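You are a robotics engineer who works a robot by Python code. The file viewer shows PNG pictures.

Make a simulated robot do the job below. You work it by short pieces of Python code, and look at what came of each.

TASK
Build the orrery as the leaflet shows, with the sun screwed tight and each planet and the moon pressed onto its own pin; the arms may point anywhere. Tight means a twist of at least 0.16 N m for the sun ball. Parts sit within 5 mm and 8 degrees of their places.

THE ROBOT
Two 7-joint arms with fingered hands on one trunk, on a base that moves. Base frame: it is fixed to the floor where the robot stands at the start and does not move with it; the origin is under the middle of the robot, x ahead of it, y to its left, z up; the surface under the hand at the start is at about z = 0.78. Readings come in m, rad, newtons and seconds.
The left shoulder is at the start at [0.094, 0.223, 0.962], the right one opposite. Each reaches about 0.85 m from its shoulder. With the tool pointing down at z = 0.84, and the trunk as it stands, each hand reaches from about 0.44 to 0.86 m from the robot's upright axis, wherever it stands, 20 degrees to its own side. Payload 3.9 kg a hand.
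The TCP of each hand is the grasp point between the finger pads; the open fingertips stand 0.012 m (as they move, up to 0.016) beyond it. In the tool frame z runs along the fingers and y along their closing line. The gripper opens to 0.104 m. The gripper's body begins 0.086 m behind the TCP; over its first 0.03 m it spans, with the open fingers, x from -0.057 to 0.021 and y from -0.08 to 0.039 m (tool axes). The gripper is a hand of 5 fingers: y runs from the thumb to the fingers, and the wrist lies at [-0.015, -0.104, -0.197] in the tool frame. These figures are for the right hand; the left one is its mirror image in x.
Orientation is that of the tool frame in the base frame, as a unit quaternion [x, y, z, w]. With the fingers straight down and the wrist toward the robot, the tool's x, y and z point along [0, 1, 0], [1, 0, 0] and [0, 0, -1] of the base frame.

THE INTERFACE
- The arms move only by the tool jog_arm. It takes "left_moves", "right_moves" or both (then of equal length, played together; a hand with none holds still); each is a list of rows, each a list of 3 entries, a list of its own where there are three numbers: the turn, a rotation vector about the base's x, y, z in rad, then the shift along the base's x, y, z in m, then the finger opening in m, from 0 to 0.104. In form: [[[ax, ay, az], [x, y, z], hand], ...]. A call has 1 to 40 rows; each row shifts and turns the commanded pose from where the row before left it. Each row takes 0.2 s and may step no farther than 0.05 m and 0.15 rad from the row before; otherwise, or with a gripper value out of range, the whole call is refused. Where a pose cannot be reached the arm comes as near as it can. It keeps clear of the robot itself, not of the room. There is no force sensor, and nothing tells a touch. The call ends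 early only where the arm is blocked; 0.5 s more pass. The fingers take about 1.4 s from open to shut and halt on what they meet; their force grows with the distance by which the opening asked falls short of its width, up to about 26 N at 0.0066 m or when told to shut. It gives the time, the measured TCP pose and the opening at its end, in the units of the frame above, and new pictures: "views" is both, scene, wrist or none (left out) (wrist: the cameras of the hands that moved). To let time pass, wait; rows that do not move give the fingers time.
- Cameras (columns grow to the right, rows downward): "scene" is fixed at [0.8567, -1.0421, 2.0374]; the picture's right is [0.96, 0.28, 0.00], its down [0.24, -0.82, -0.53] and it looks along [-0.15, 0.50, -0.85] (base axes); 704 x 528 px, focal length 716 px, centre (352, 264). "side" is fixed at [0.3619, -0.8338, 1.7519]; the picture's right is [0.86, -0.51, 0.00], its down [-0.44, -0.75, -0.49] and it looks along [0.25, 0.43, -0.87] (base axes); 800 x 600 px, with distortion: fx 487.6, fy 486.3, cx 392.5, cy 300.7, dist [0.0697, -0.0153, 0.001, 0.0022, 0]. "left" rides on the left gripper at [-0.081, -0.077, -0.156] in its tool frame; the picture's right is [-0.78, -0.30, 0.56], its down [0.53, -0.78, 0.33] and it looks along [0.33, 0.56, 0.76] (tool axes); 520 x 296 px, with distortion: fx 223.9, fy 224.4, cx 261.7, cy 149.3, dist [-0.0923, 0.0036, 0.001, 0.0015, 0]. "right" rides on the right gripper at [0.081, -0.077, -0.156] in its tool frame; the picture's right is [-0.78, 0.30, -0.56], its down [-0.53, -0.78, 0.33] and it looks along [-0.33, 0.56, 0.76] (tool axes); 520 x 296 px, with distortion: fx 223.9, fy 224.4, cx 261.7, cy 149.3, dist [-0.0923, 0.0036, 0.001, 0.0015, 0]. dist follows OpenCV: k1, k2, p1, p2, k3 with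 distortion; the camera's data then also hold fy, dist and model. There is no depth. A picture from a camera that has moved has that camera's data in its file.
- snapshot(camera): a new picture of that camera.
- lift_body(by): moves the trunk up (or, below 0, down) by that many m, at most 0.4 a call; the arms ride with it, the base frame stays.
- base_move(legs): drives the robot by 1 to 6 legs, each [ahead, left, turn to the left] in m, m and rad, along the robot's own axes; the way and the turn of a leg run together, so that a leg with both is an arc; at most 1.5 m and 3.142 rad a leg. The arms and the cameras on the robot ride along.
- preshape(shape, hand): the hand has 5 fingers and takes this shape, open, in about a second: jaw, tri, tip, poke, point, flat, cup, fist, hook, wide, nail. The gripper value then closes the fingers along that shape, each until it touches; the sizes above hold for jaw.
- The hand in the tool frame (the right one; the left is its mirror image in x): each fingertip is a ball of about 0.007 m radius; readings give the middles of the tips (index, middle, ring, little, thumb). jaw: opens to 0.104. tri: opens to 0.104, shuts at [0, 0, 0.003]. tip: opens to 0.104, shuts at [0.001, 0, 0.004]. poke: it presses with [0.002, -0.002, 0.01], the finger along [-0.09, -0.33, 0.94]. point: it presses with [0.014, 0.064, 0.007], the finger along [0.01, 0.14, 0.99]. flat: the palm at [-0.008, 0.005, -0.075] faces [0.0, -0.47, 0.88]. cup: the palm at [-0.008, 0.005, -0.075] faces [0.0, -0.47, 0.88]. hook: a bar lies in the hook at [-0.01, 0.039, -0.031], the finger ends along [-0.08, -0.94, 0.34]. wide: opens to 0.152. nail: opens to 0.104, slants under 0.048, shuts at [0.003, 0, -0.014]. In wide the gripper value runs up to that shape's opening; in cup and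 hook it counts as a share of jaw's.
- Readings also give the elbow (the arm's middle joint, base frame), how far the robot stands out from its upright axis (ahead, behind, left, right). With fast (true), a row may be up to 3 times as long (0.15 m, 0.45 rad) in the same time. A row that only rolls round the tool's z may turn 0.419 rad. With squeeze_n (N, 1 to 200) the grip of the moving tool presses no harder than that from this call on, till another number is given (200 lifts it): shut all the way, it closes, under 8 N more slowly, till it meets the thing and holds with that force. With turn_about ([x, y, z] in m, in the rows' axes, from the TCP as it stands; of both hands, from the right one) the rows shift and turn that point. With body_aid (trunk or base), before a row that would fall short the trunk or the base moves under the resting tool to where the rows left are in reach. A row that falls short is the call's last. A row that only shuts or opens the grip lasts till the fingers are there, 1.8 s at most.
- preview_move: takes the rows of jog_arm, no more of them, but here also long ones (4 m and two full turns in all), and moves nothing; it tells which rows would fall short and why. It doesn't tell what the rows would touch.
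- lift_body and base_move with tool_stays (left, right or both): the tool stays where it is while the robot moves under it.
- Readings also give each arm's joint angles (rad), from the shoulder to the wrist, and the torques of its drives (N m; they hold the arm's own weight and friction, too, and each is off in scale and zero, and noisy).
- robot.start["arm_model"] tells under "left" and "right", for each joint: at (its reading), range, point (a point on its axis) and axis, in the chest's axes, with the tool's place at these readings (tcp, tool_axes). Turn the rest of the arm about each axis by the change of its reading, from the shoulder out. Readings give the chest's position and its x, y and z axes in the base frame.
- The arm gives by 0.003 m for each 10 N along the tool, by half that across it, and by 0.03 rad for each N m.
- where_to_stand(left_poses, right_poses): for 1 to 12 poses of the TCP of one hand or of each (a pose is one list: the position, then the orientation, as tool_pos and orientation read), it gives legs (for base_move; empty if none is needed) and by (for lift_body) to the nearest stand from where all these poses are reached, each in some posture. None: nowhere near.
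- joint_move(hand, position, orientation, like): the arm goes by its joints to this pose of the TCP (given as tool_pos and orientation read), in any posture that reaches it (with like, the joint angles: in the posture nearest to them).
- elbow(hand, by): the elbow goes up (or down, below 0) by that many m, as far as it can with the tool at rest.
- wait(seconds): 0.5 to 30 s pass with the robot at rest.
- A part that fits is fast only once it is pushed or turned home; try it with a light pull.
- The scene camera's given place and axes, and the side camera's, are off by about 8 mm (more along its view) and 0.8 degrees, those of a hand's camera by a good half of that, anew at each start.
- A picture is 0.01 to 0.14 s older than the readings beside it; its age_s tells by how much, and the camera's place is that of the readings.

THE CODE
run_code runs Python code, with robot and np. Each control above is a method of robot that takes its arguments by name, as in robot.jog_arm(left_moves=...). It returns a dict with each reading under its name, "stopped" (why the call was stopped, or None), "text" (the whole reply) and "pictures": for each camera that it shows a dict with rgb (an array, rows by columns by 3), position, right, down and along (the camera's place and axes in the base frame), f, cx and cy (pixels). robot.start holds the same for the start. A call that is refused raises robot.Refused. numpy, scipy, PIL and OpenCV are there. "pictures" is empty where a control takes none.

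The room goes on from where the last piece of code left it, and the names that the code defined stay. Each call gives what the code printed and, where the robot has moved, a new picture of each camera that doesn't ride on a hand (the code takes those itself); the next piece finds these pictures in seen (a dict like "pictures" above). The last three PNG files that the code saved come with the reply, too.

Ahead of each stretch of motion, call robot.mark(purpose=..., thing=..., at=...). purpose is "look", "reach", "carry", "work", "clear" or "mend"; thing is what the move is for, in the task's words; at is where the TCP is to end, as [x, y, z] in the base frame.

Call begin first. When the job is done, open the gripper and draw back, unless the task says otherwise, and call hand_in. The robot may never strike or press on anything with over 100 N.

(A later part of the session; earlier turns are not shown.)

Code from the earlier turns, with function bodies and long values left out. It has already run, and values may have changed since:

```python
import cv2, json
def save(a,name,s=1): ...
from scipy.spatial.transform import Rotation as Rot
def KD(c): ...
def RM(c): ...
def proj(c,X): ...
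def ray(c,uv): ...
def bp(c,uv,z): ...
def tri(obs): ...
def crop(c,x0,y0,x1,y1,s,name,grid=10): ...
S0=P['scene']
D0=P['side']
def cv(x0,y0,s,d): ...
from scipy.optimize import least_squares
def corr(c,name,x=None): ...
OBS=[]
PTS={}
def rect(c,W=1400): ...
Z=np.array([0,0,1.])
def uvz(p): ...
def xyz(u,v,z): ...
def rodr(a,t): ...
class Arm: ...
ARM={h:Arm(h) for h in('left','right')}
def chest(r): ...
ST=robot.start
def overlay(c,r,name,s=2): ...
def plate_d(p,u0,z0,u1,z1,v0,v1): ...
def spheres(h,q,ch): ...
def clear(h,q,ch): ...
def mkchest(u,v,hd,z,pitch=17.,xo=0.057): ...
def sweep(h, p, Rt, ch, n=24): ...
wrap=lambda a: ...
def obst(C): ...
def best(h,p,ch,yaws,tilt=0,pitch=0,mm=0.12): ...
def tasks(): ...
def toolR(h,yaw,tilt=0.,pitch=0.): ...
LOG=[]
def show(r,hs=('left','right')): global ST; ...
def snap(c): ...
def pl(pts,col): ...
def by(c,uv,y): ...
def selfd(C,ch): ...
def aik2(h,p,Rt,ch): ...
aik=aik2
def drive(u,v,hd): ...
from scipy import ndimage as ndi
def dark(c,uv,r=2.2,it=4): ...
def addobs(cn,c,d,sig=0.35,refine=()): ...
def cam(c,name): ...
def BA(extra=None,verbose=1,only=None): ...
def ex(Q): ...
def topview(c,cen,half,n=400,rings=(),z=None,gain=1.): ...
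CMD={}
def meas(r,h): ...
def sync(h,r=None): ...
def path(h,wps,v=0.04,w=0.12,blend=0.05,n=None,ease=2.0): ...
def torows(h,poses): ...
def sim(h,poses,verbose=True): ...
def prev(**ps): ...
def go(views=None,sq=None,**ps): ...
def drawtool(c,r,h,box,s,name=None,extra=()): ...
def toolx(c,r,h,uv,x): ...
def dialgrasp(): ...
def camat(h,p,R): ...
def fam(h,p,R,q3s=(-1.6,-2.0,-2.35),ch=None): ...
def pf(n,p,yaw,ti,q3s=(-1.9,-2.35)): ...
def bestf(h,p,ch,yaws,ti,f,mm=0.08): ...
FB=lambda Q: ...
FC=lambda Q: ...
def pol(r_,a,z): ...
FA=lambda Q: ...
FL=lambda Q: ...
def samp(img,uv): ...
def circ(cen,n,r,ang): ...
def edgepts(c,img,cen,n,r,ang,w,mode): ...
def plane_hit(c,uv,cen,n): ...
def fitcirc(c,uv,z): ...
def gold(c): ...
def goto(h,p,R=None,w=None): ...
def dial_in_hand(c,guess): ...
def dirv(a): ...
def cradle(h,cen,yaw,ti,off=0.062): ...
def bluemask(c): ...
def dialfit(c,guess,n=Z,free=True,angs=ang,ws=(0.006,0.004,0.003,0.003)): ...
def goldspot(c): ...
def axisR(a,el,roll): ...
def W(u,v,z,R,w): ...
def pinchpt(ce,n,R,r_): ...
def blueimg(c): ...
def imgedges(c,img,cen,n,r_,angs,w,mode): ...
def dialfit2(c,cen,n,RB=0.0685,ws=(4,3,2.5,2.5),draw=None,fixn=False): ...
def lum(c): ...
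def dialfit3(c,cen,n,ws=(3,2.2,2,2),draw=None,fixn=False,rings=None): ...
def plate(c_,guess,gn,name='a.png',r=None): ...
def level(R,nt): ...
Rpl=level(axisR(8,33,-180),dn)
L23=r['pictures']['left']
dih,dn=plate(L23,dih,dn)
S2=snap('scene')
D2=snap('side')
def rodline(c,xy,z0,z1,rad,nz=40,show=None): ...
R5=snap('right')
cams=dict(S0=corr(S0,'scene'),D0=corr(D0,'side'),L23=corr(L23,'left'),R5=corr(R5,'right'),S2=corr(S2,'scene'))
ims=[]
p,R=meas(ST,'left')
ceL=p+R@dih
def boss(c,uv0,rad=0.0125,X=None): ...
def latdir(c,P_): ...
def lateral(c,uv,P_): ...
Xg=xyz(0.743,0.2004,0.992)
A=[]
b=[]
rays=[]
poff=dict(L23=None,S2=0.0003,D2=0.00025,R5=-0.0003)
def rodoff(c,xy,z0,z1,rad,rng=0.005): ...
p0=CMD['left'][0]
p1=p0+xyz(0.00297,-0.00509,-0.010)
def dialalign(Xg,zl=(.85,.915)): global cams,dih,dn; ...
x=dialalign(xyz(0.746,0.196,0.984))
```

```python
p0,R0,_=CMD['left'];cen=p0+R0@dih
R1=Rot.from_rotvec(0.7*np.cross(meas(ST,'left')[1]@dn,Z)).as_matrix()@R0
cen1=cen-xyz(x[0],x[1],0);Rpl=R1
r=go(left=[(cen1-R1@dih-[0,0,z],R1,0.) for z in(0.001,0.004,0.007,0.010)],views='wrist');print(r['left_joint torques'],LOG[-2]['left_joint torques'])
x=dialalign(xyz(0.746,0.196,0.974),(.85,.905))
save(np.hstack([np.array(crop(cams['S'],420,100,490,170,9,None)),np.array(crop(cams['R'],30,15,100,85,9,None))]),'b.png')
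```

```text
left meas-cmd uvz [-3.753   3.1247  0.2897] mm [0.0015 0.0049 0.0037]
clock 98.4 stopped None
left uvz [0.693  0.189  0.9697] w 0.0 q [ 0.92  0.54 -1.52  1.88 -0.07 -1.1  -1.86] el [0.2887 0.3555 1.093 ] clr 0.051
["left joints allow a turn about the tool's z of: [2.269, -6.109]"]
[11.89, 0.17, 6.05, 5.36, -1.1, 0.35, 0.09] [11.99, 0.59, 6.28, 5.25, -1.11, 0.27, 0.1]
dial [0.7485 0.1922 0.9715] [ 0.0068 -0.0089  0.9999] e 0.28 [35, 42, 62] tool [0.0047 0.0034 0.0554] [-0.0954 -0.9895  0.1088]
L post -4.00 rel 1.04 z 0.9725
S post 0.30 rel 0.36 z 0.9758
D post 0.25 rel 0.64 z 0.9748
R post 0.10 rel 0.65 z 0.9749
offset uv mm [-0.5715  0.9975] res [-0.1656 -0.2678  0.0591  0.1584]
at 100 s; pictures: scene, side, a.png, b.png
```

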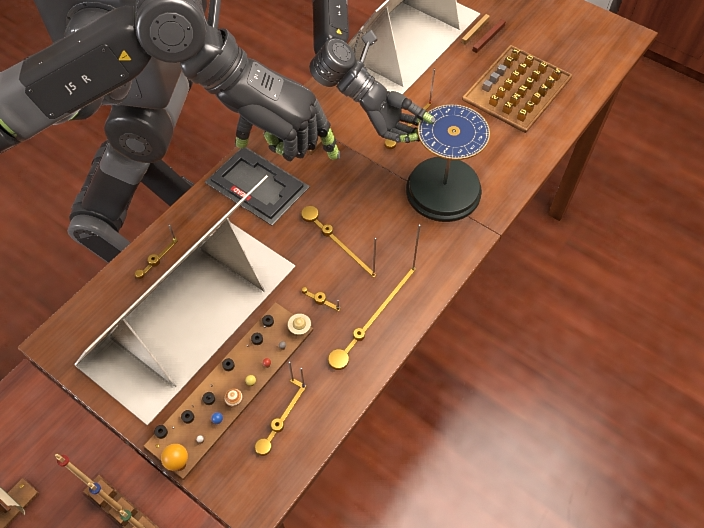

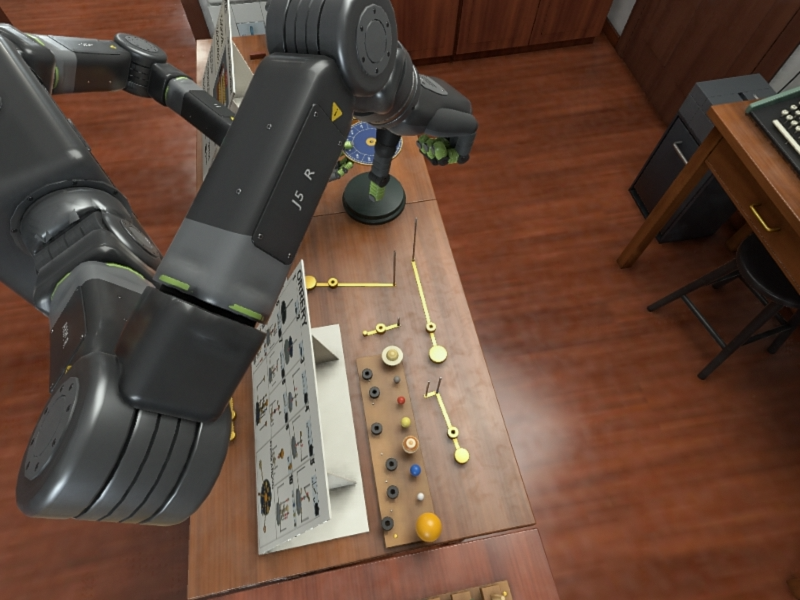

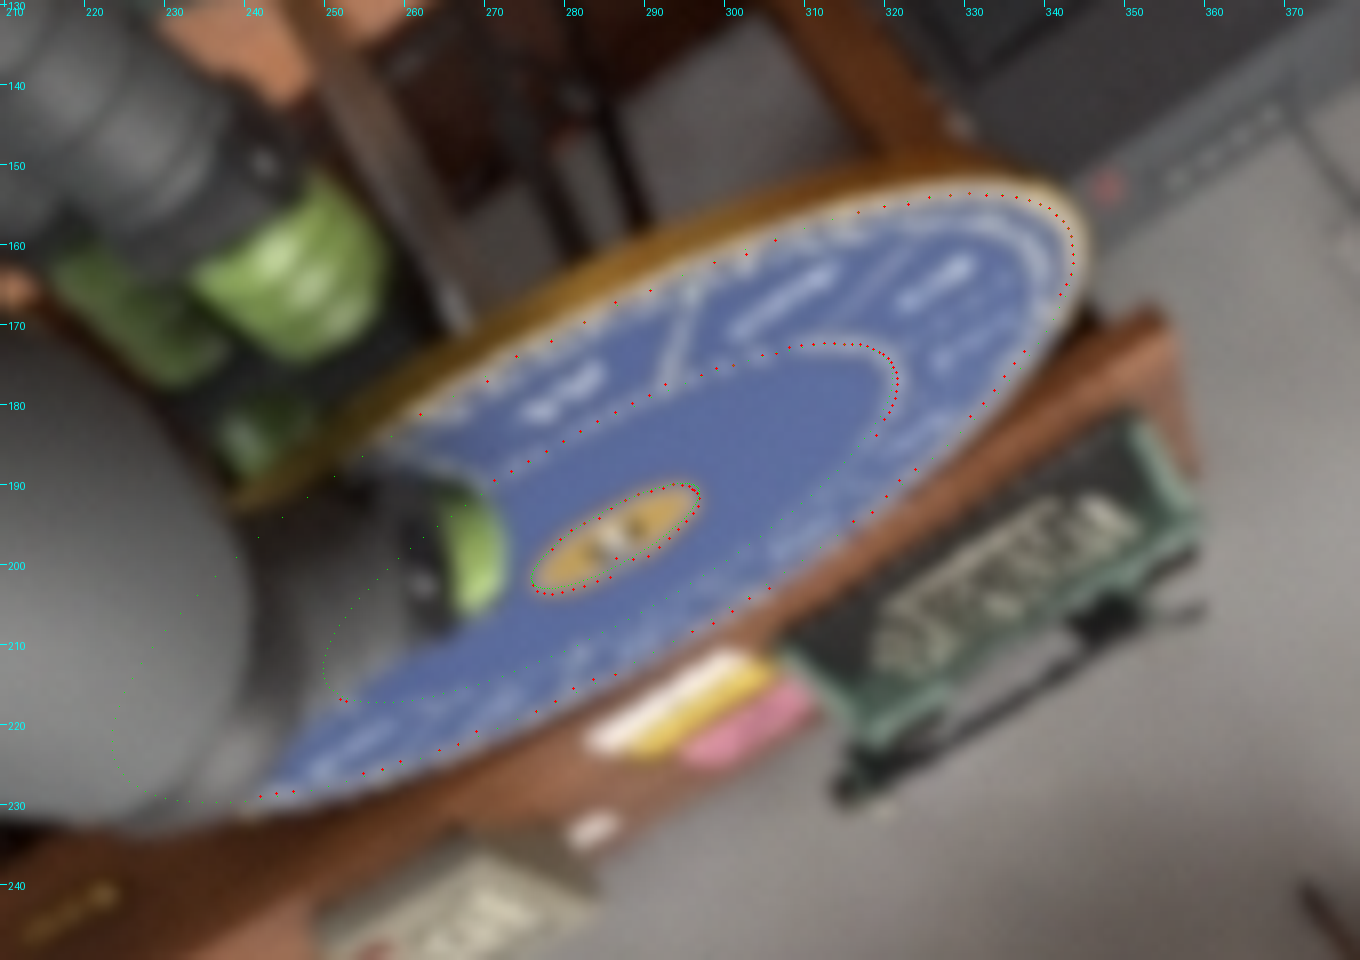

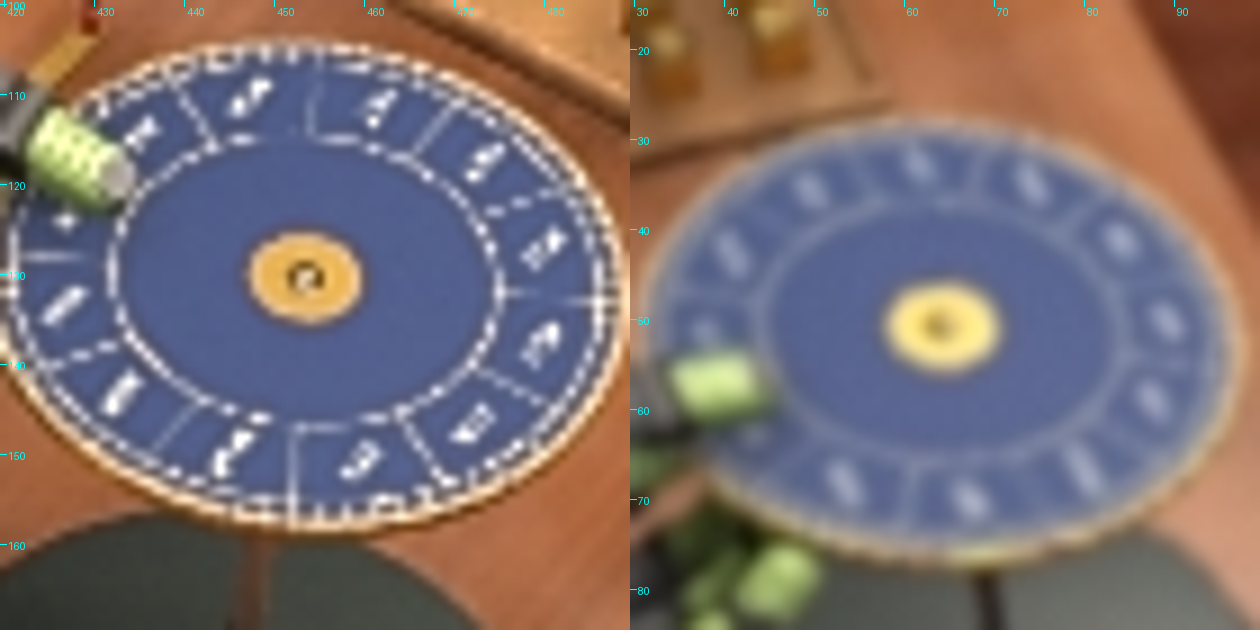

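```python
p0=CMD['left'][0]-0.8*xyz(x[0],x[1],0)
pl_=[(p0-[0,0,z],Rpl,0.) for z in(0.002,0.007,0.012,0.017,0.022,0.028)]
r=go(left=pl_,views='wrist');print(r['left_joint torques'])
L24=r['pictures']['left'];dih2,dn2=plate(L24,dih,dn)
p3=path('left',[(p0-[0,0,.11],None,None)],v=0.02);sim('left',p3)
```

```text
left meas-cmd uvz [-0.9534  1.704   0.8897] mm [-0.0004  0.0045  0.0016]
clock 103.4 stopped None
left uvz [0.6962 0.1868 0.9423] w 0.0 q [ 0.87  0.52 -1.54  1.81 -0.14 -1.06 -1.83] el [0.2863 0.3487 1.0837] clr 0.047
["left joints allow a turn about the tool's z of: [2.269, -6.109]"]
[12.19, 0.41, 6.08, 5.84, -1.14, 0.27, 0.09]
dial [0.7496 0.1913 0.9412] [ 0.0603 -0.0328  0.9976] e 0.24 [28, 35, 51] tool [0.0032 0.0064 0.0531] [-0.0621 -0.9854  0.1583]
left n 6 min clr 0.044 @5 end 0.044 err 0.0002 margin 0.73 q [ 0.75  0.44 -1.57  1.56 -0.33 -0.91 -1.69] el [0.2828 0.3198 1.0474]
at 104 s; pictures: scene, side, a.png
```

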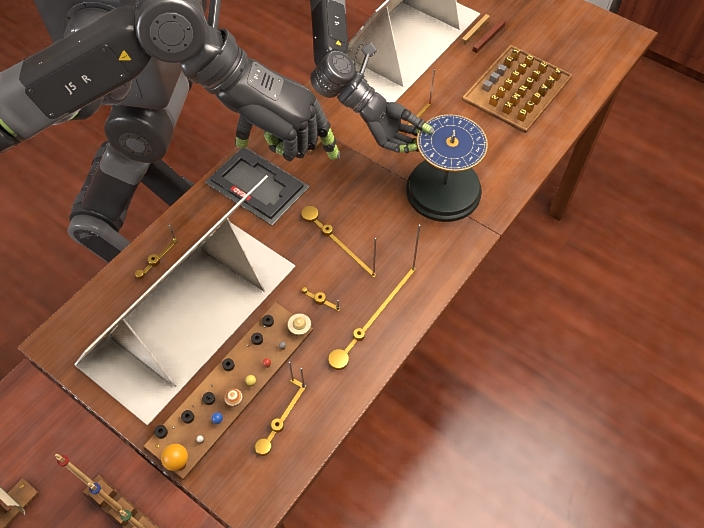

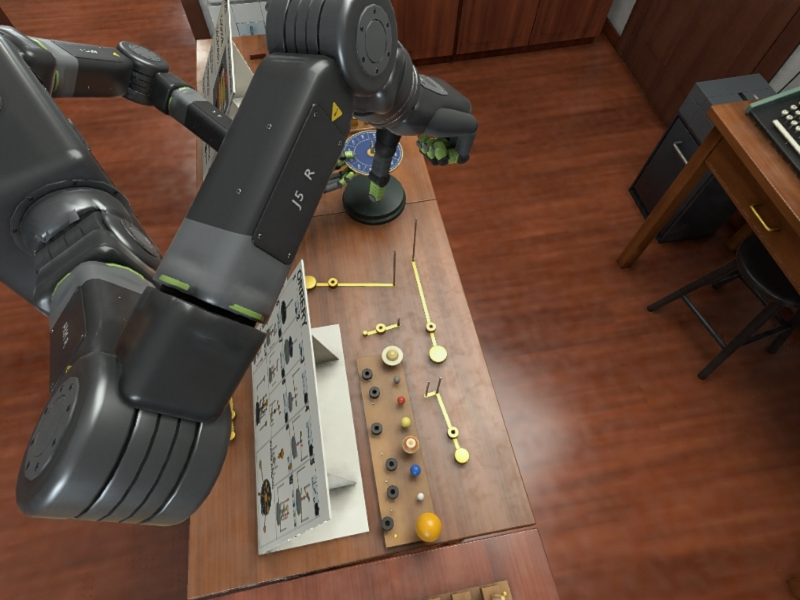

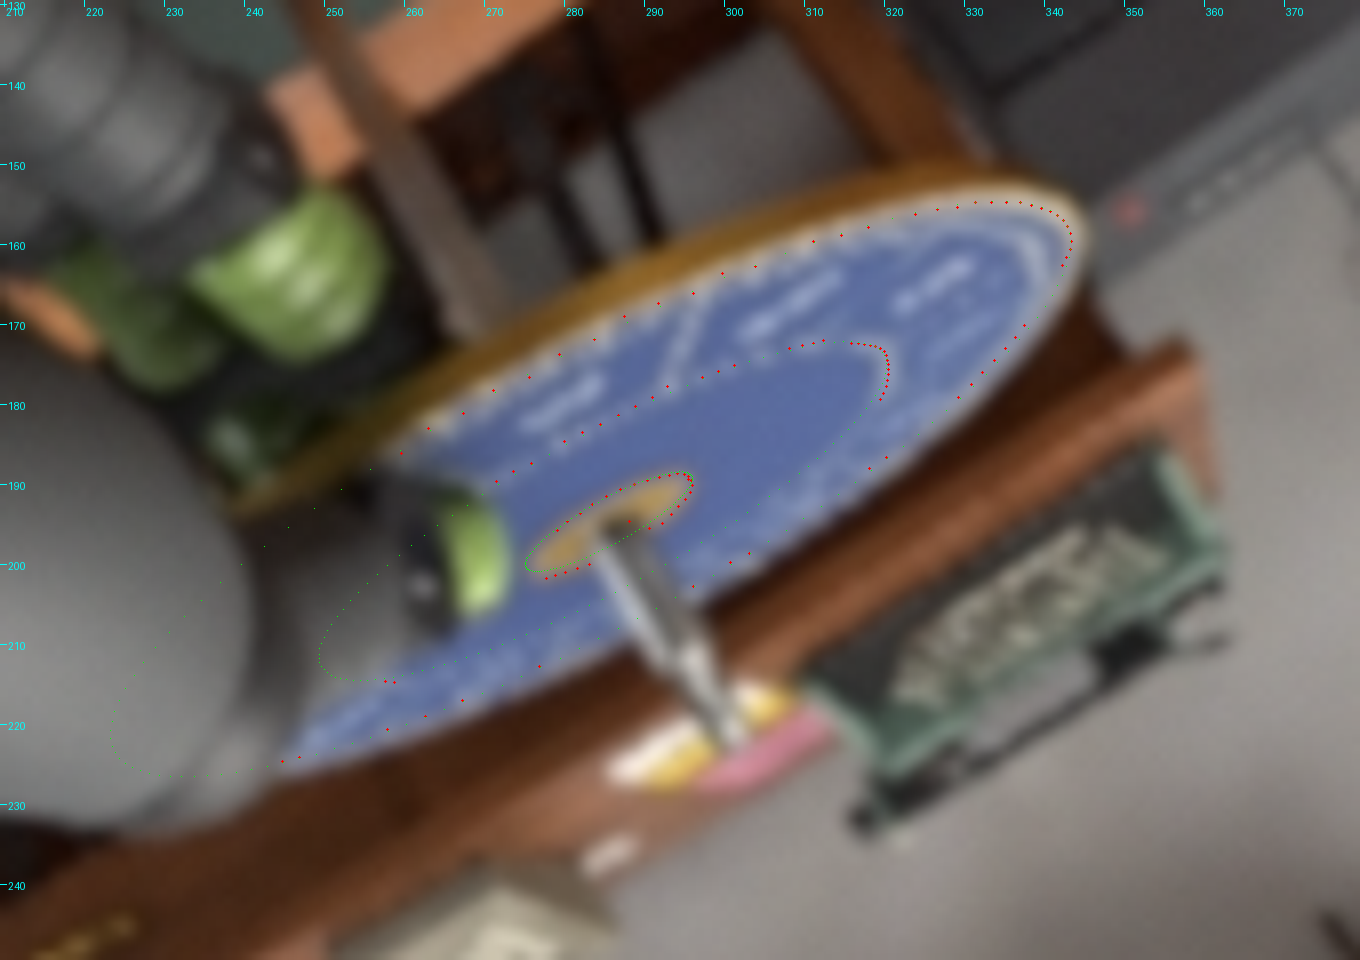

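```python
p0=CMD['left'][0]
r=go(left=path('left',[(p0-[0,0,.077],None,None)],v=0.014),views='wrist');print(r['left_joint torques'])
L25=r['pictures']['left'];dih2,dn2=plate(L25,dih2,dn2)
drawtool(corr(snap('scene'),'scene'),ST,'left',(340,80,500,230),6,'b.png')
```

```text
left meas-cmd uvz [-1.5699  3.3951  1.7897] mm [ 0.0022  0.0031 -0.0006]
clock 107.4 stopped None
left uvz [0.6956 0.1885 0.8662] w 0.0 q [ 0.76  0.45 -1.57  1.59 -0.31 -0.92 -1.71] el [0.2795 0.3259 1.0515] clr 0.043
["left joints allow a turn about the tool's z of: [2.269, -2.793]"]
[12.45, 0.73, 5.82, 5.19, -0.97, 0.18, 0.05]
dial [0.7514 0.1909 0.865 ] [ 0.0387 -0.0347  0.9986] e 0.25 [29, 30, 53] tool [0.0056 0.0065 0.0552] [-0.0658 -0.9882  0.1386]
at 108 s; pictures: scene, side, a.png, b.png
```

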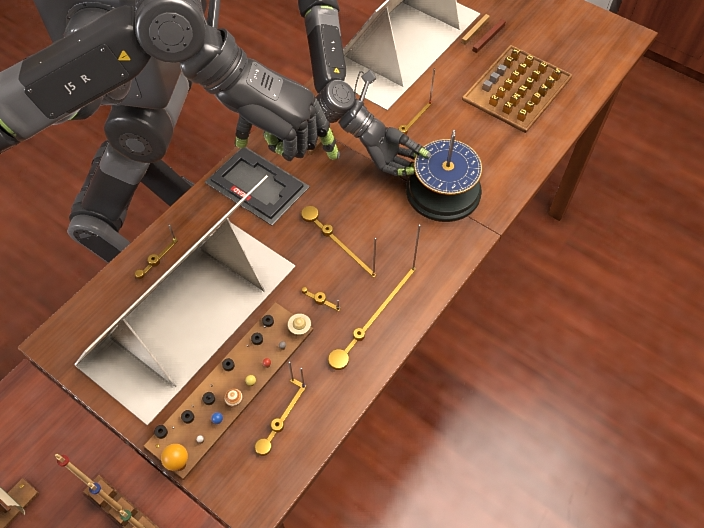

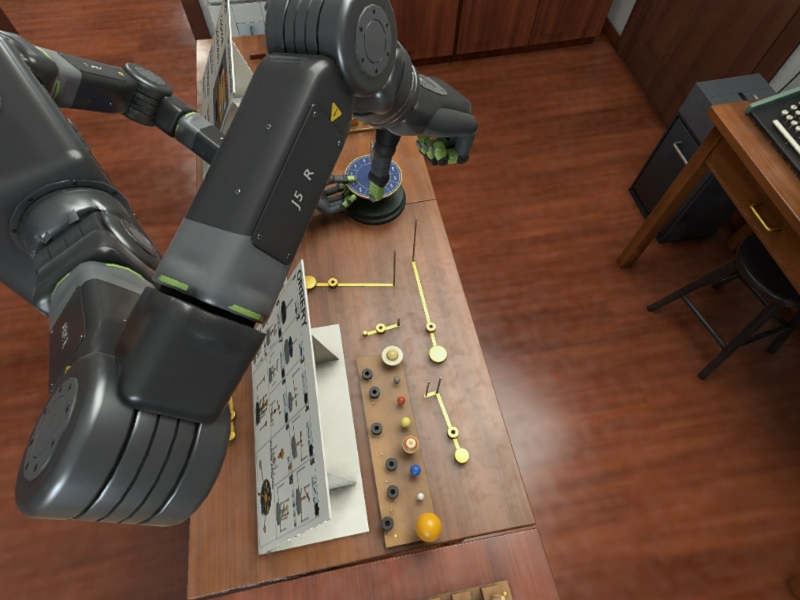

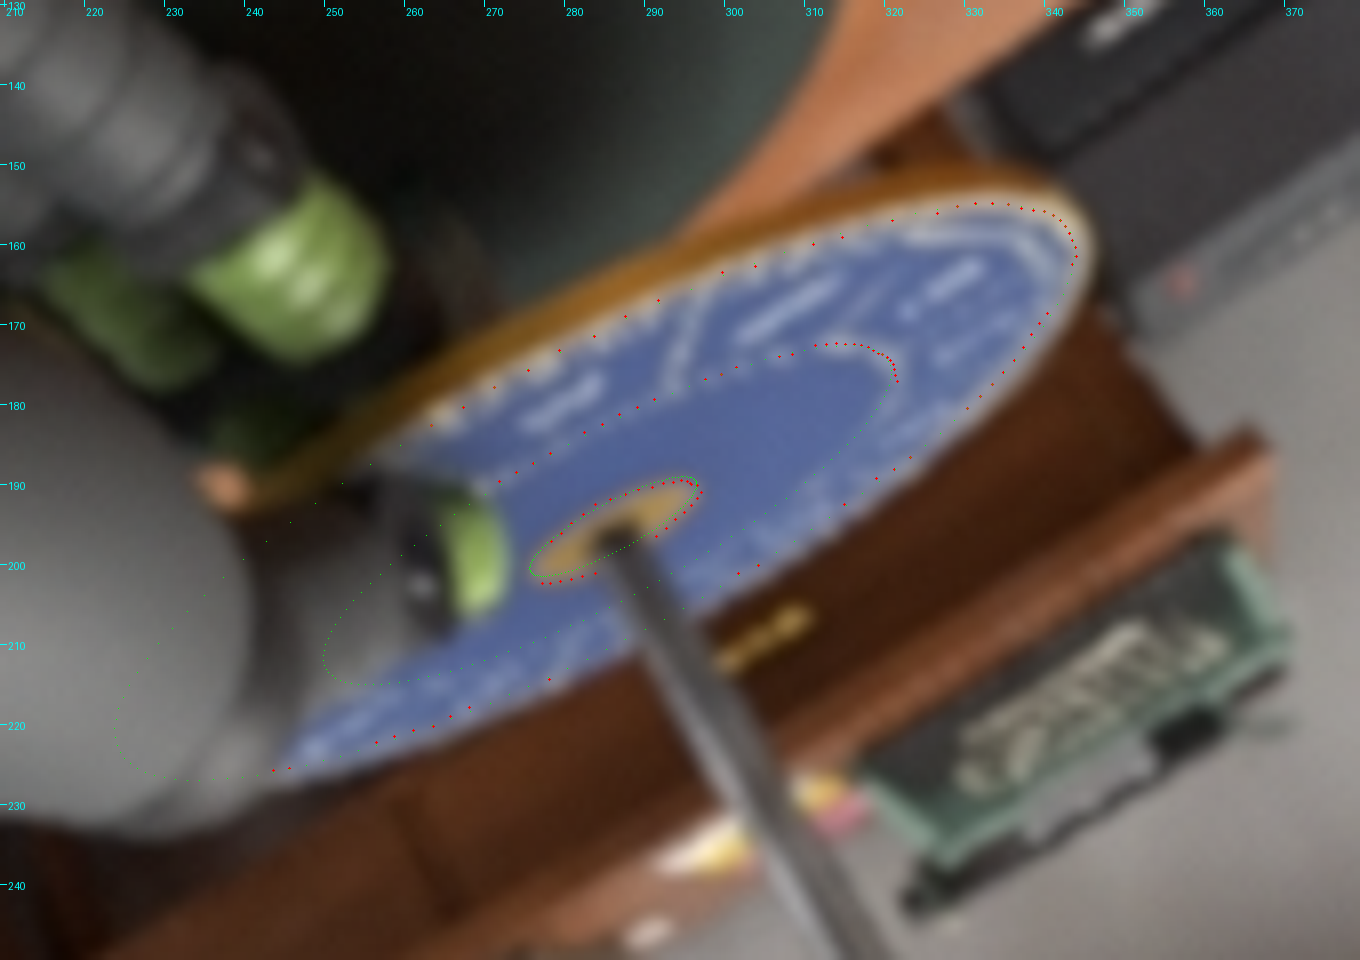

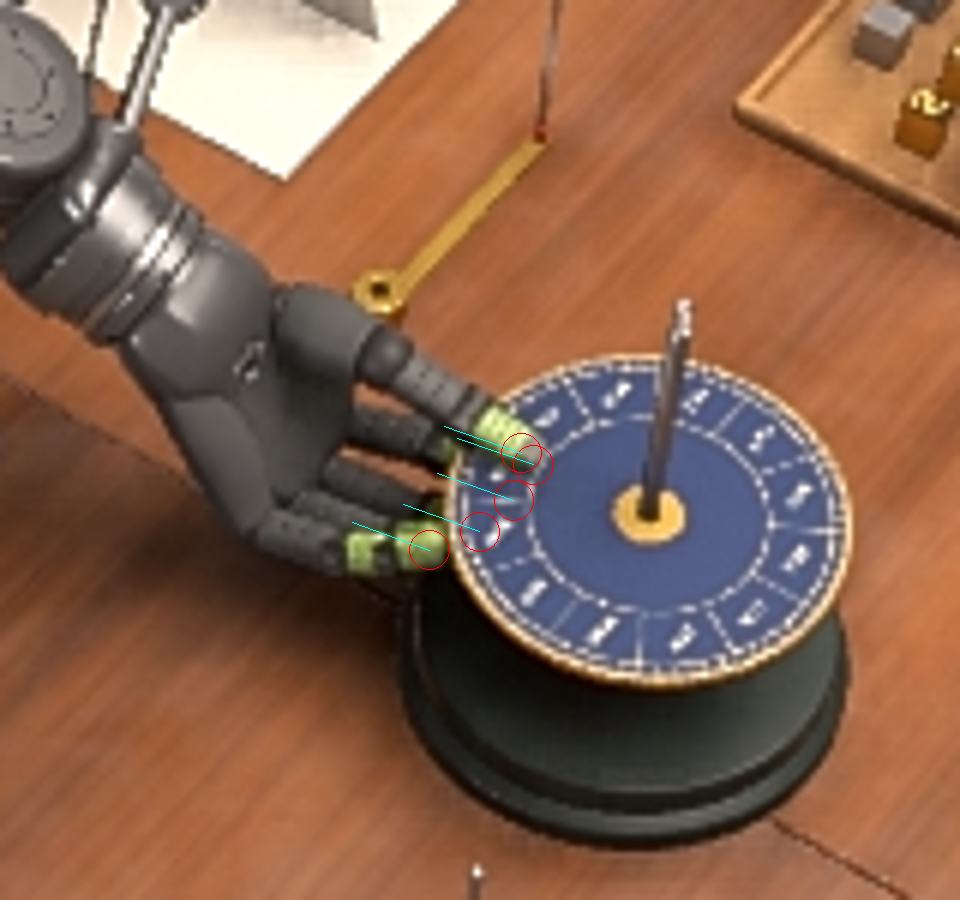

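```python
o_=CMD['left'][0]-meas(ST,'left')[0];p,R=meas(ST,'left');cen=p+R@[0.005,0.006,0.054];cen[2]=0
def ft(r_,z,phi,w):
    R=axisR(8,37+phi,-180);return (cen-r_*dirv(8)+[0,0,z]+o_-R@[0.004,w/2+0.007,0.004],R,w)
wp=[ft(.050,.852,-3,.014),ft(.054,.842,8,.024),ft(.061,.829,20,.028),ft(.069,.822,27,.03),ft(.080,.819,30,.03),ft(.10,.824,30,.03)]
pl_=path('left',wp,v=0.008,w=0.07,blend=0.003);print(len(pl_));sim('left',pl_)
robot.mark(purpose='clear',thing='dial',at=pl_[-1][0].tolist())
r=go(left=pl_,views='wrist');L26=r['pictures']['left']
drawtool(corr(L26,'left'),ST,'left',(0,0,520,296),3,'l.png')
S3=snap('scene');crop(S3,390,110,500,230,8,'b.png')
```

```text
15
left n 15 min clr 0.020 @10 end 0.027 err 0.0001 margin 0.80 q [ 1.02  0.44 -1.62  1.65  0.69 -1.12 -2.08] el [0.3277 0.3446 1.1108]
left meas-cmd uvz [-1.2747  2.1698  1.0347] mm [ 0.006   0.0001 -0.0043]
clock 111.9 stopped None
left uvz [0.6583 0.1811 0.8443] w 0.0296 q [ 1.04  0.45 -1.64  1.66  0.7  -1.12 -2.08] el [0.3271 0.3472 1.1138] clr 0.026
["left joints allow a turn about the tool's z of: [2.269, -3.142]"]
at 113 s; pictures: scene, side, l.png, b.png
```

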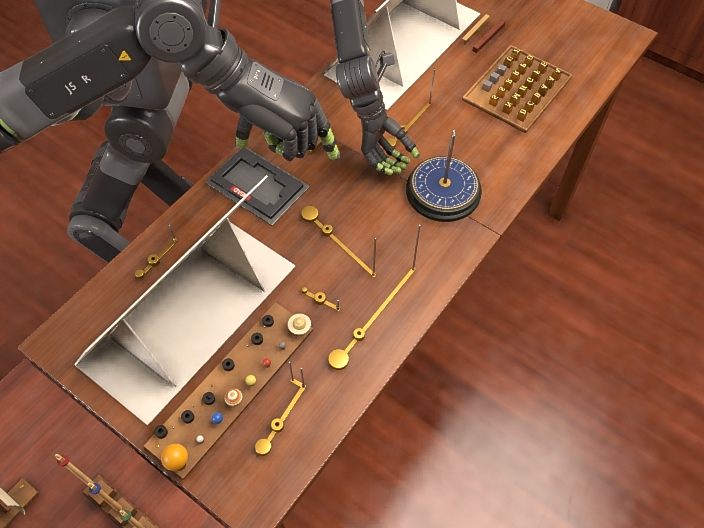

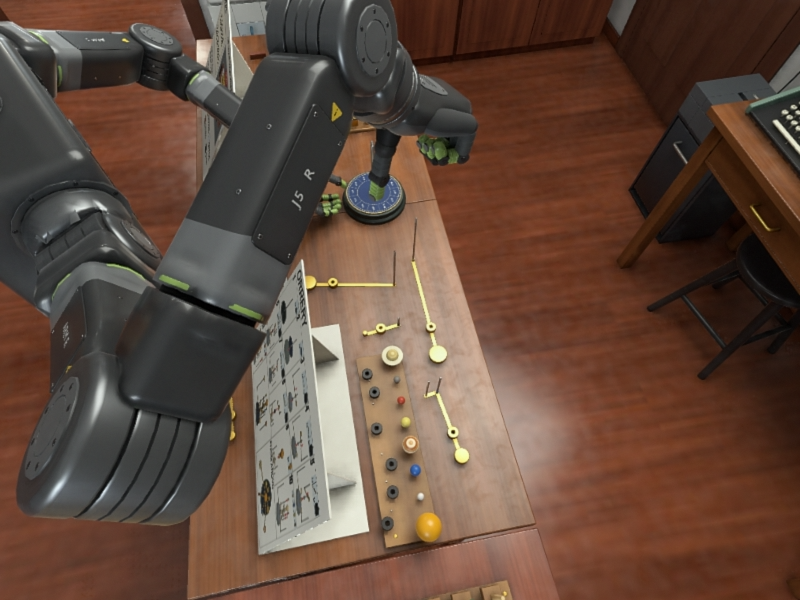

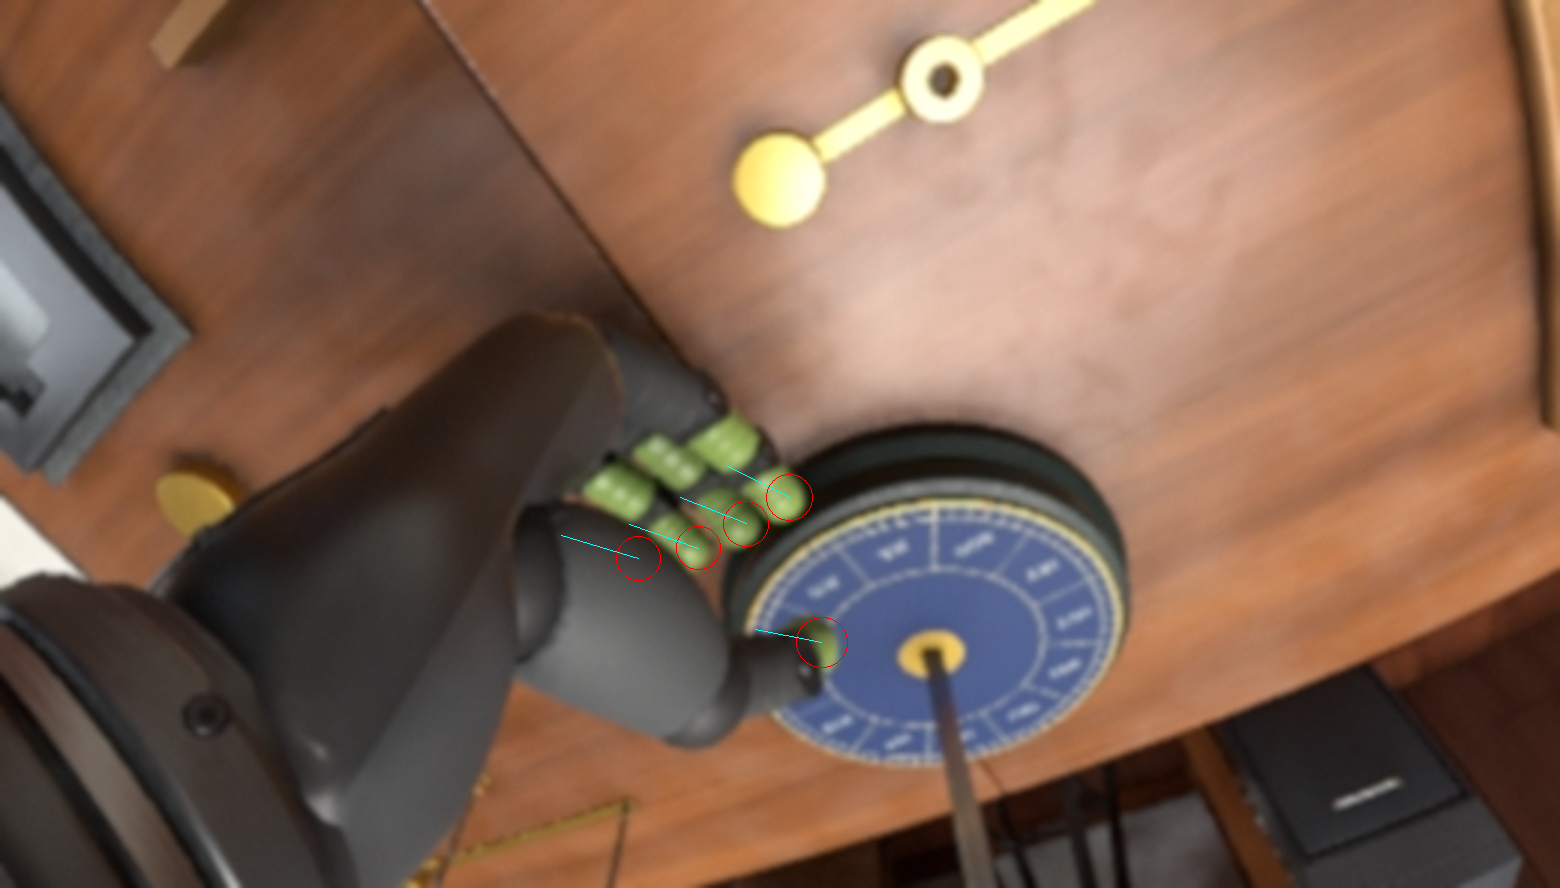

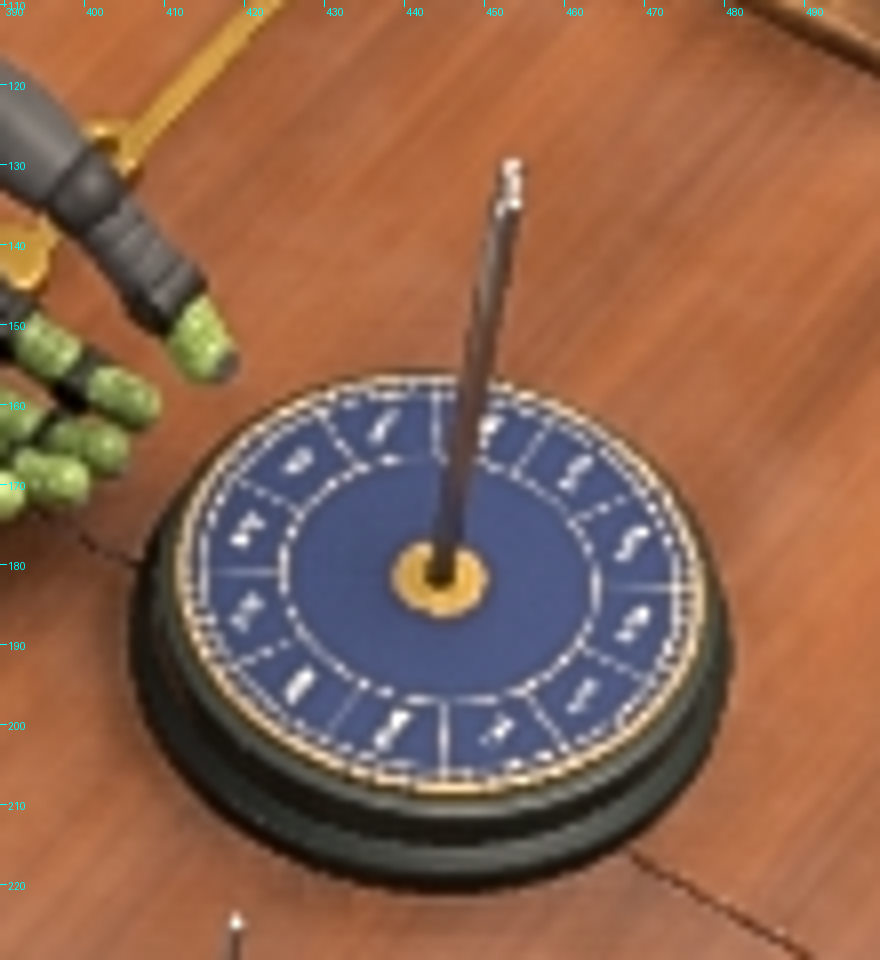

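```python
c=corr(L26,'left');ceD,n,e,k=dialfit3(c,bp(c,(310,217),0.812),Z);print(uvz(ceD),n,e,k)
OBS.append(('left',L26,'dialc',proj(c,ceD)[0],0.3));OBS.append(('left',L26,'hMa',dark(L26,(314,25.7),6),0.4))
S3c=corr(S3,'scene');ce,n,e,k=dialfit3(S3c,np.r_[PTS['ptop'][:2],0.812],Z,ws=(2,1.8,1.8),fixn=True);print(uvz(ce),e,k);OBS.append(('scene',S3,'dialc',proj(S3c,ce)[0],0.25))
R6=snap('right');c=corr(R6,'right');ce,n,e,k=dialfit3(c,np.r_[PTS['ptop'][:2],0.812],Z,ws=(2,1.8,1.8),fixn=True);print(uvz(ce),e,k);OBS.append(('right',R6,'dialc',proj(c,ce)[0],0.25))
for kk in('hJu','hSa','hMe','hEa'): OBS.append(('right',R6,kk,dark(R6,proj(c,PTS[kk])[0],2.3),0.35))
OBS.append(('left',L23,'hJu',dark(L23,(26.5,152),3),0.5));OBS.append(('left',L23,'pbot',np.array([221.,95.2]),0.7))
def ex(Q):
    r=[]
    for a,b in [('ptop','pbot'),('tJu','fJu'),('tSa','fSa'),('tMa','fMa'),('ptop','dialc')]: r+=list((Q[a]-Q[b])[:2]/0.0003)
    for ks in(['hMe','hSa','hEa','hMa','hJu','hVe'],['s%d'%i for i in range(1,7)],['fJu','fSa','fMa']):
        hs=np.array([Q[k][2] for k in ks]); r+=list((hs-hs.mean())/0.0003)
    return r
BA(ex,1,['dial','dialc','ptop','pbot','s1','hSa','hMa'])
Rpark=axisR(0,65,-180)
pl_=path('left',[(xyz(0.58,0.15,0.87),None,None),(xyz(0.36,0.15,0.86),Rpark,None),(xyz(0.24,0.25,0.83),Rpark,None)],v=0.045,blend=0.06);q,o=sim('left',pl_);print(o[:,0].round(3));prev(left=pl_)
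Rs1=toolR('right',135,20)
for z in(0.90,1.0,1.1): print(z,fam('right',np.r_[PTS['s1'][:2],z],Rs1,(-1.9,-2.2,-2.45)))
```

```text
[0.7469 0.1902 0.8119] [0.0036 0.0005 1.    ] 0.16057547210329398 [38, 99, 97]
[0.7404 0.2073 0.7974] 0.1573101170065496 [38, 110, 107]
[0.7474 0.201  0.8037] 0.1879052578919774 [40, 59, 83]
cost 68.21173027784923 433
scene [-0.0053  0.0021  0.003  -0.0044 -0.006  -0.0115]
side [ 0.0016 -0.0022  0.0032  0.0027  0.0086  0.0011]
left [ 0.0033  0.0015 -0.0003 -0.0057  0.0009  0.0058]
right [0.0039 0.0022 0.0035 0.0037 0.0006 0.0045]
left [ 0.0001 -0.0003 -0.0004  0.0005  0.0008 -0.0004]
right [ 0.0002 -0.0003 -0.0001  0.0007  0.0003  0.0011]
left [ 0.      0.0003  0.     -0.0006  0.0009  0.0006]
right [ 0.0004  0.0002 -0.     -0.0006  0.0011 -0.0004]
left [ 0.0001 -0.0004  0.0001  0.0006 -0.001  -0.0011]
right [-0.0003  0.0005  0.0005 -0.0013 -0.0009  0.    ]
left [-0.0001  0.0002  0.0002 -0.0007 -0.0004  0.0011]
right [ 0.0001 -0.0001 -0.0004  0.0009 -0.0001 -0.0004]
left [-0.0002  0.0004 -0.     -0.0005 -0.0002  0.0001]
left [-0.     -0.0001  0.0002  0.0003 -0.0002  0.0001]
right [-0.0001 -0.0001  0.0001  0.0006 -0.0003  0.0003]
left [ 0.0003  0.0001 -0.0001 -0.0003  0.0002  0.0003]
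dial [0.4159 0.1398 0.7987] [0.1 0.1 0.3 0.1 0.3 0.3 0.1]
dialc [0.7459 0.193  0.8137] [0.1 0.1 0. ]
ptop [0.7459 0.1931 0.9758] [0.5 0.  0.7 0.3 0.9 0.7 0.5 0.4 0.3]
pbot [0.746 0.193 0.811] [0.4 0.7 0.7 0.5 0.7 0.4 0.7 0.6]
s1 [ 0.6504 -0.2827  0.7998] [0.1 0.4 0.4 0.1]
hSa [ 0.8063 -0.1974  0.7935] [0.2 0.1 0.5 0.  0.2 0.  0.1 0.3]
hMa [0.5773 0.281  0.7935] [0.1 0.2 0.6 0.1 0.3 0.2 0.1 0.4 0. ]
left n 12 min clr 0.034 @0 end 0.131 err 0.0001 margin 0.03 q [ 0.61  1.53 -2.11  2.34 -0.52 -0.67 -1.64] el [0.0088 0.4101 1.2382]
[0.034 0.052 0.07  0.073 0.085 0.105 0.129 0.143 0.135 0.127 0.127 0.131]
every row is in reach
left fingertips at the last pose, as now bent (base frame): [[0.307, 0.164, 0.811], [0.301, 0.148, 0.81], [0.291, 0.133, 0.812], [0.275, 0.123, 0.816], [0.323, 0.151, 0.85]]
0.9 [' 1.64  1.18 -2.30  1.63  2.29 -1.25 -1.68 c77', ' 1.64  1.18 -2.30  1.63 -0.85  1.25  1.46 c77', ' 1.77  1.13 -2.49  1.63  2.38 -1.20 -1.73 c77', ' 1.77  1.13 -2.49  1.63 -0.76  1.20  1.41 c77']
1.0 [' 2.01  1.29 -2.39  1.77  2.30 -1.45 -1.52 c55', ' 2.01  1.29 -2.39  1.77 -0.84  1.45  1.62 c55']
1.1 [' 2.31  1.32 -2.40  1.81  2.39 -1.67 -1.37 c100', ' 2.31  1.32 -2.40  1.81 -0.76  1.67  1.77 c100']
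at 117 s; pictures: scene, side
```

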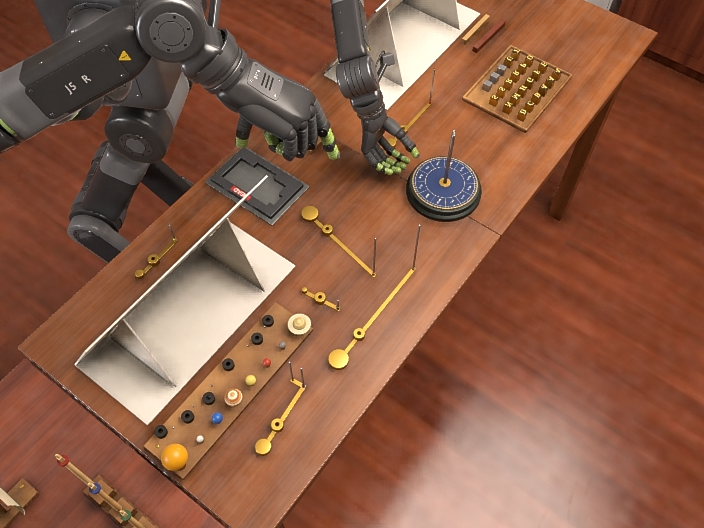

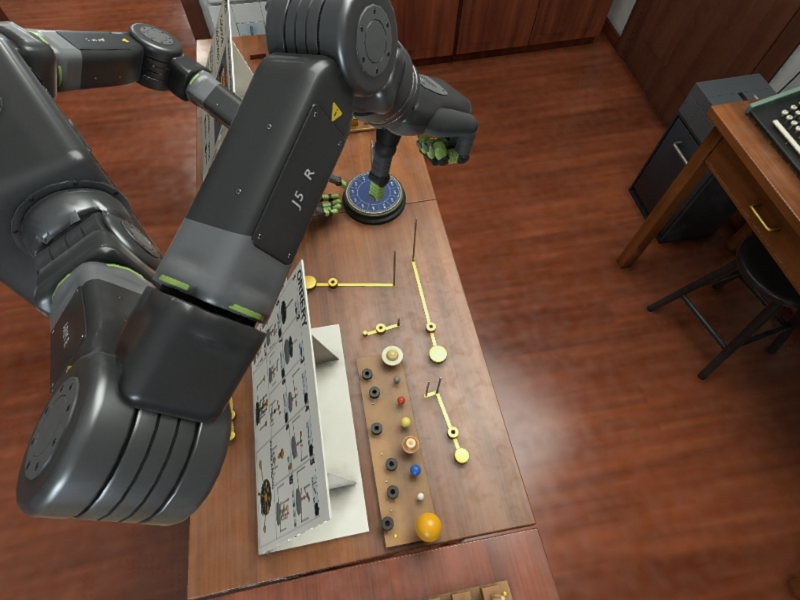

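```python
pl_=path('left',[(xyz(0.58,0.15,0.87),None,None),(xyz(0.37,0.15,0.86),Rpark,None),(xyz(0.25,0.25,0.81),Rpark,None)],v=0.045,blend=0.06);q,o=sim('left',pl_)
robot.mark(purpose='clear',thing='dial',at=pl_[-1][0].tolist())
r=go(left=pl_)
def pickq(h,p,R,q3,sg=-1):
    o=aik(h,p,R,chest(ST));m=(o['Q'][:,1]<1.5)&(o['Q'][:,5]*sg>0)&(o['Q'][:,2]<0);i=np.where(m)[0][np.argmin(np.abs(o['Q'][m,2]-q3))];return o['Q'][i]
for tp,R_ in((xyz(0.70,-0.24,1.10),Rs1),(xyz(0.70,-0.20,1.10),toolR('right',110,15))):
    qt=pickq('right',tp,R_,-2.3);q0=np.array(ST['right_joint angles']);print(qt)
    for t in np.linspace(0,1,9):
        q=q0+t*(qt-q0);x=ARM['right'].fk(q,chest(ST));print(uvz(x[0]),uvz(x[2][3]),round(clear('right',q,chest(ST)),3),uvz(x[1][:,2]))
```

```text
left n 12 min clr 0.034 @0 end 0.117 err 0.0001 margin 0.05 q [ 0.6   1.45 -2.08  2.28 -0.5  -0.69 -1.62] el [0.0229 0.4137 1.2173]
left meas-cmd uvz [-0.02    3.5583  0.9   ] mm [ 0.0011 -0.0017 -0.005 ]
clock 120.7 stopped None
left uvz [0.25   0.2535 0.8109] w 0.0296 q [ 0.56  1.47 -2.04  2.28 -0.49 -0.67 -1.63] el [0.0188 0.4142 1.2214] clr 0.116
["left joints allow a turn about the tool's z of: [2.269, -0.349]"]
[ 2.0789  1.1184 -2.2388  1.574   2.4555 -1.6543 -1.433 ]
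[ 0.7318 -0.2576  1.3428] [ 0.4757 -0.542   1.4264] 0.261 [ 0.0017 -0.004  -1.    ]
[ 0.7334 -0.3059  1.2955] [ 0.4704 -0.5656  1.3826] 0.251 [-0.1209  0.0175 -0.9925]
[ 0.7289 -0.3233  1.2424] [ 0.4782 -0.5761  1.3388] 0.237 [-0.2331  0.0406 -0.9716]
[ 0.7216 -0.3149  1.1928] [ 0.4976 -0.574   1.3015] 0.204 [-0.3191  0.0413 -0.9468]
[ 0.7127 -0.2907  1.1528] [ 0.5253 -0.561   1.2763] 0.173 [-0.3694  0.0121 -0.9292]
[ 0.7034 -0.2625  1.1241] [ 0.5564 -0.5402  1.2668] 0.16 [-0.3808 -0.0415 -0.9237]
[ 0.696  -0.2405  1.106 ] [ 0.5858 -0.5151  1.2746] 0.153 [-0.3565 -0.1084 -0.928 ]
[ 0.6942 -0.2321  1.0976] [ 0.6082 -0.4893  1.2988] 0.139 [-0.3053 -0.1785 -0.9354]
[ 0.7002 -0.2411  1.1004] [ 0.6192 -0.4663  1.3364] 0.138 [-0.239  -0.2437 -0.9399]
[ 2.2784  1.2039 -2.4157  1.7319  2.4854 -1.2837 -1.1209]
[ 0.7318 -0.2576  1.3428] [ 0.4757 -0.542   1.4264] 0.261 [ 0.0017 -0.004  -1.    ]
[ 0.7341 -0.2983  1.2994] [ 0.4662 -0.5666  1.3842] 0.252 [-0.0992  0.057  -0.9934]
[ 0.7318 -0.3086  1.2507] [ 0.4708 -0.5785  1.3413] 0.24 [-0.1944  0.1202 -0.9735]
[ 0.7268 -0.2931  1.2053] [ 0.4878 -0.5781  1.3047] 0.21 [-0.275   0.1589 -0.9482]
[ 0.719  -0.262   1.1687] [ 0.5134 -0.5675  1.2804] 0.179 [-0.3332  0.1606 -0.9291]
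[ 0.709  -0.2274  1.1414] [ 0.5426 -0.5501  1.2723] 0.167 [-0.3613  0.1258 -0.9239]
[ 0.6995 -0.2007  1.1216] [ 0.5694 -0.5296  1.2815] 0.171 [-0.3541  0.0639 -0.933 ]
[ 0.6952 -0.1903  1.1076] [ 0.5882 -0.5099  1.3065] 0.155 [-0.3118 -0.0124 -0.9501]
[ 0.7002 -0.201   1.1003] [ 0.5944 -0.4943  1.3437] 0.149 [-0.2407 -0.0908 -0.9663]
at 121 s; pictures: scene, side
```

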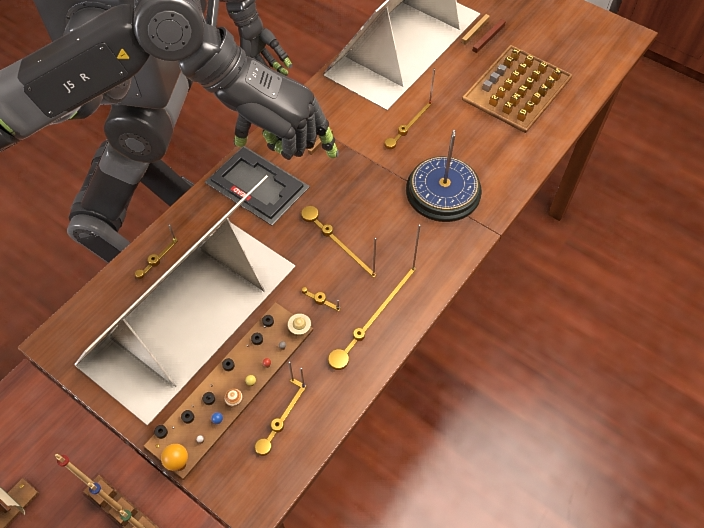

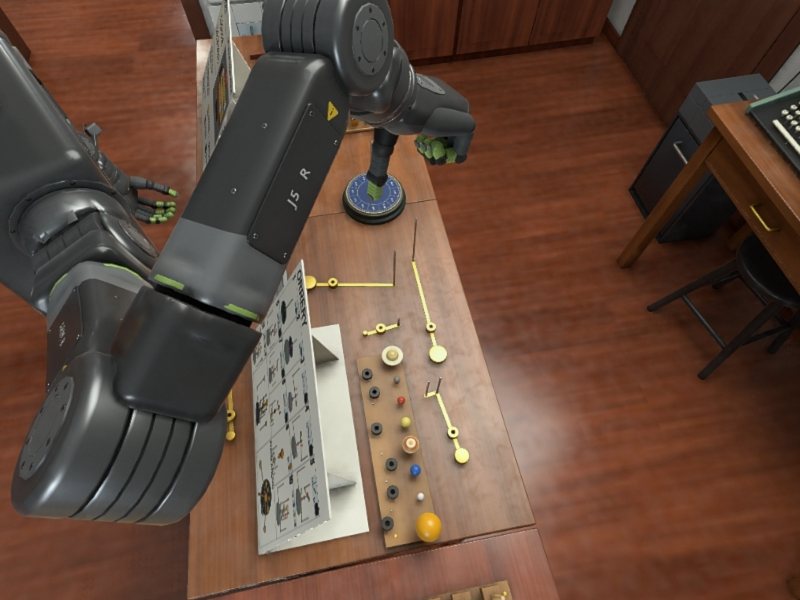

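```python
tp=xyz(0.70,-0.25,1.08);qt=pickq('right',tp,Rs1,-2.3)
robot.mark(purpose='reach',thing='spacer',at=PTS['s1'].tolist())
r=robot.joint_move(hand='right',position=tp.tolist(),orientation=Rot.from_matrix(Rs1).as_quat().tolist(),like=qt.tolist());show(r);print(qt)
CMD['right']=[tp,Rs1,0.104];m=meas(r,'right');print(uvz(m[0]-tp),Rot.from_matrix(m[1]@Rs1.T).as_rotvec())
R7=snap('right');drawtool(corr(R7,'right'),ST,'right',(0,0,520,296),3,'r.png')
```

```text
clock 125.6 stopped None
left uvz [0.2503 0.2538 0.8116] w 0.0296 q [ 0.57  1.46 -2.04  2.27 -0.5  -0.67 -1.63] el [0.0189 0.4108 1.2207] clr 0.115
right uvz [ 0.6999 -0.2508  1.0808] w 0.0918 q [ 1.94  1.18 -2.1   1.59  2.38 -1.66 -1.42] el [ 0.619  -0.4764  1.316 ] clr 0.126
[ 2.0504  1.1391 -2.2573  1.5758  2.4301 -1.6309 -1.4712]
[-0.     -0.0008  0.0008] [-0.003   0.0004  0.0009]
at 126 s; pictures: scene, side, r.png
```

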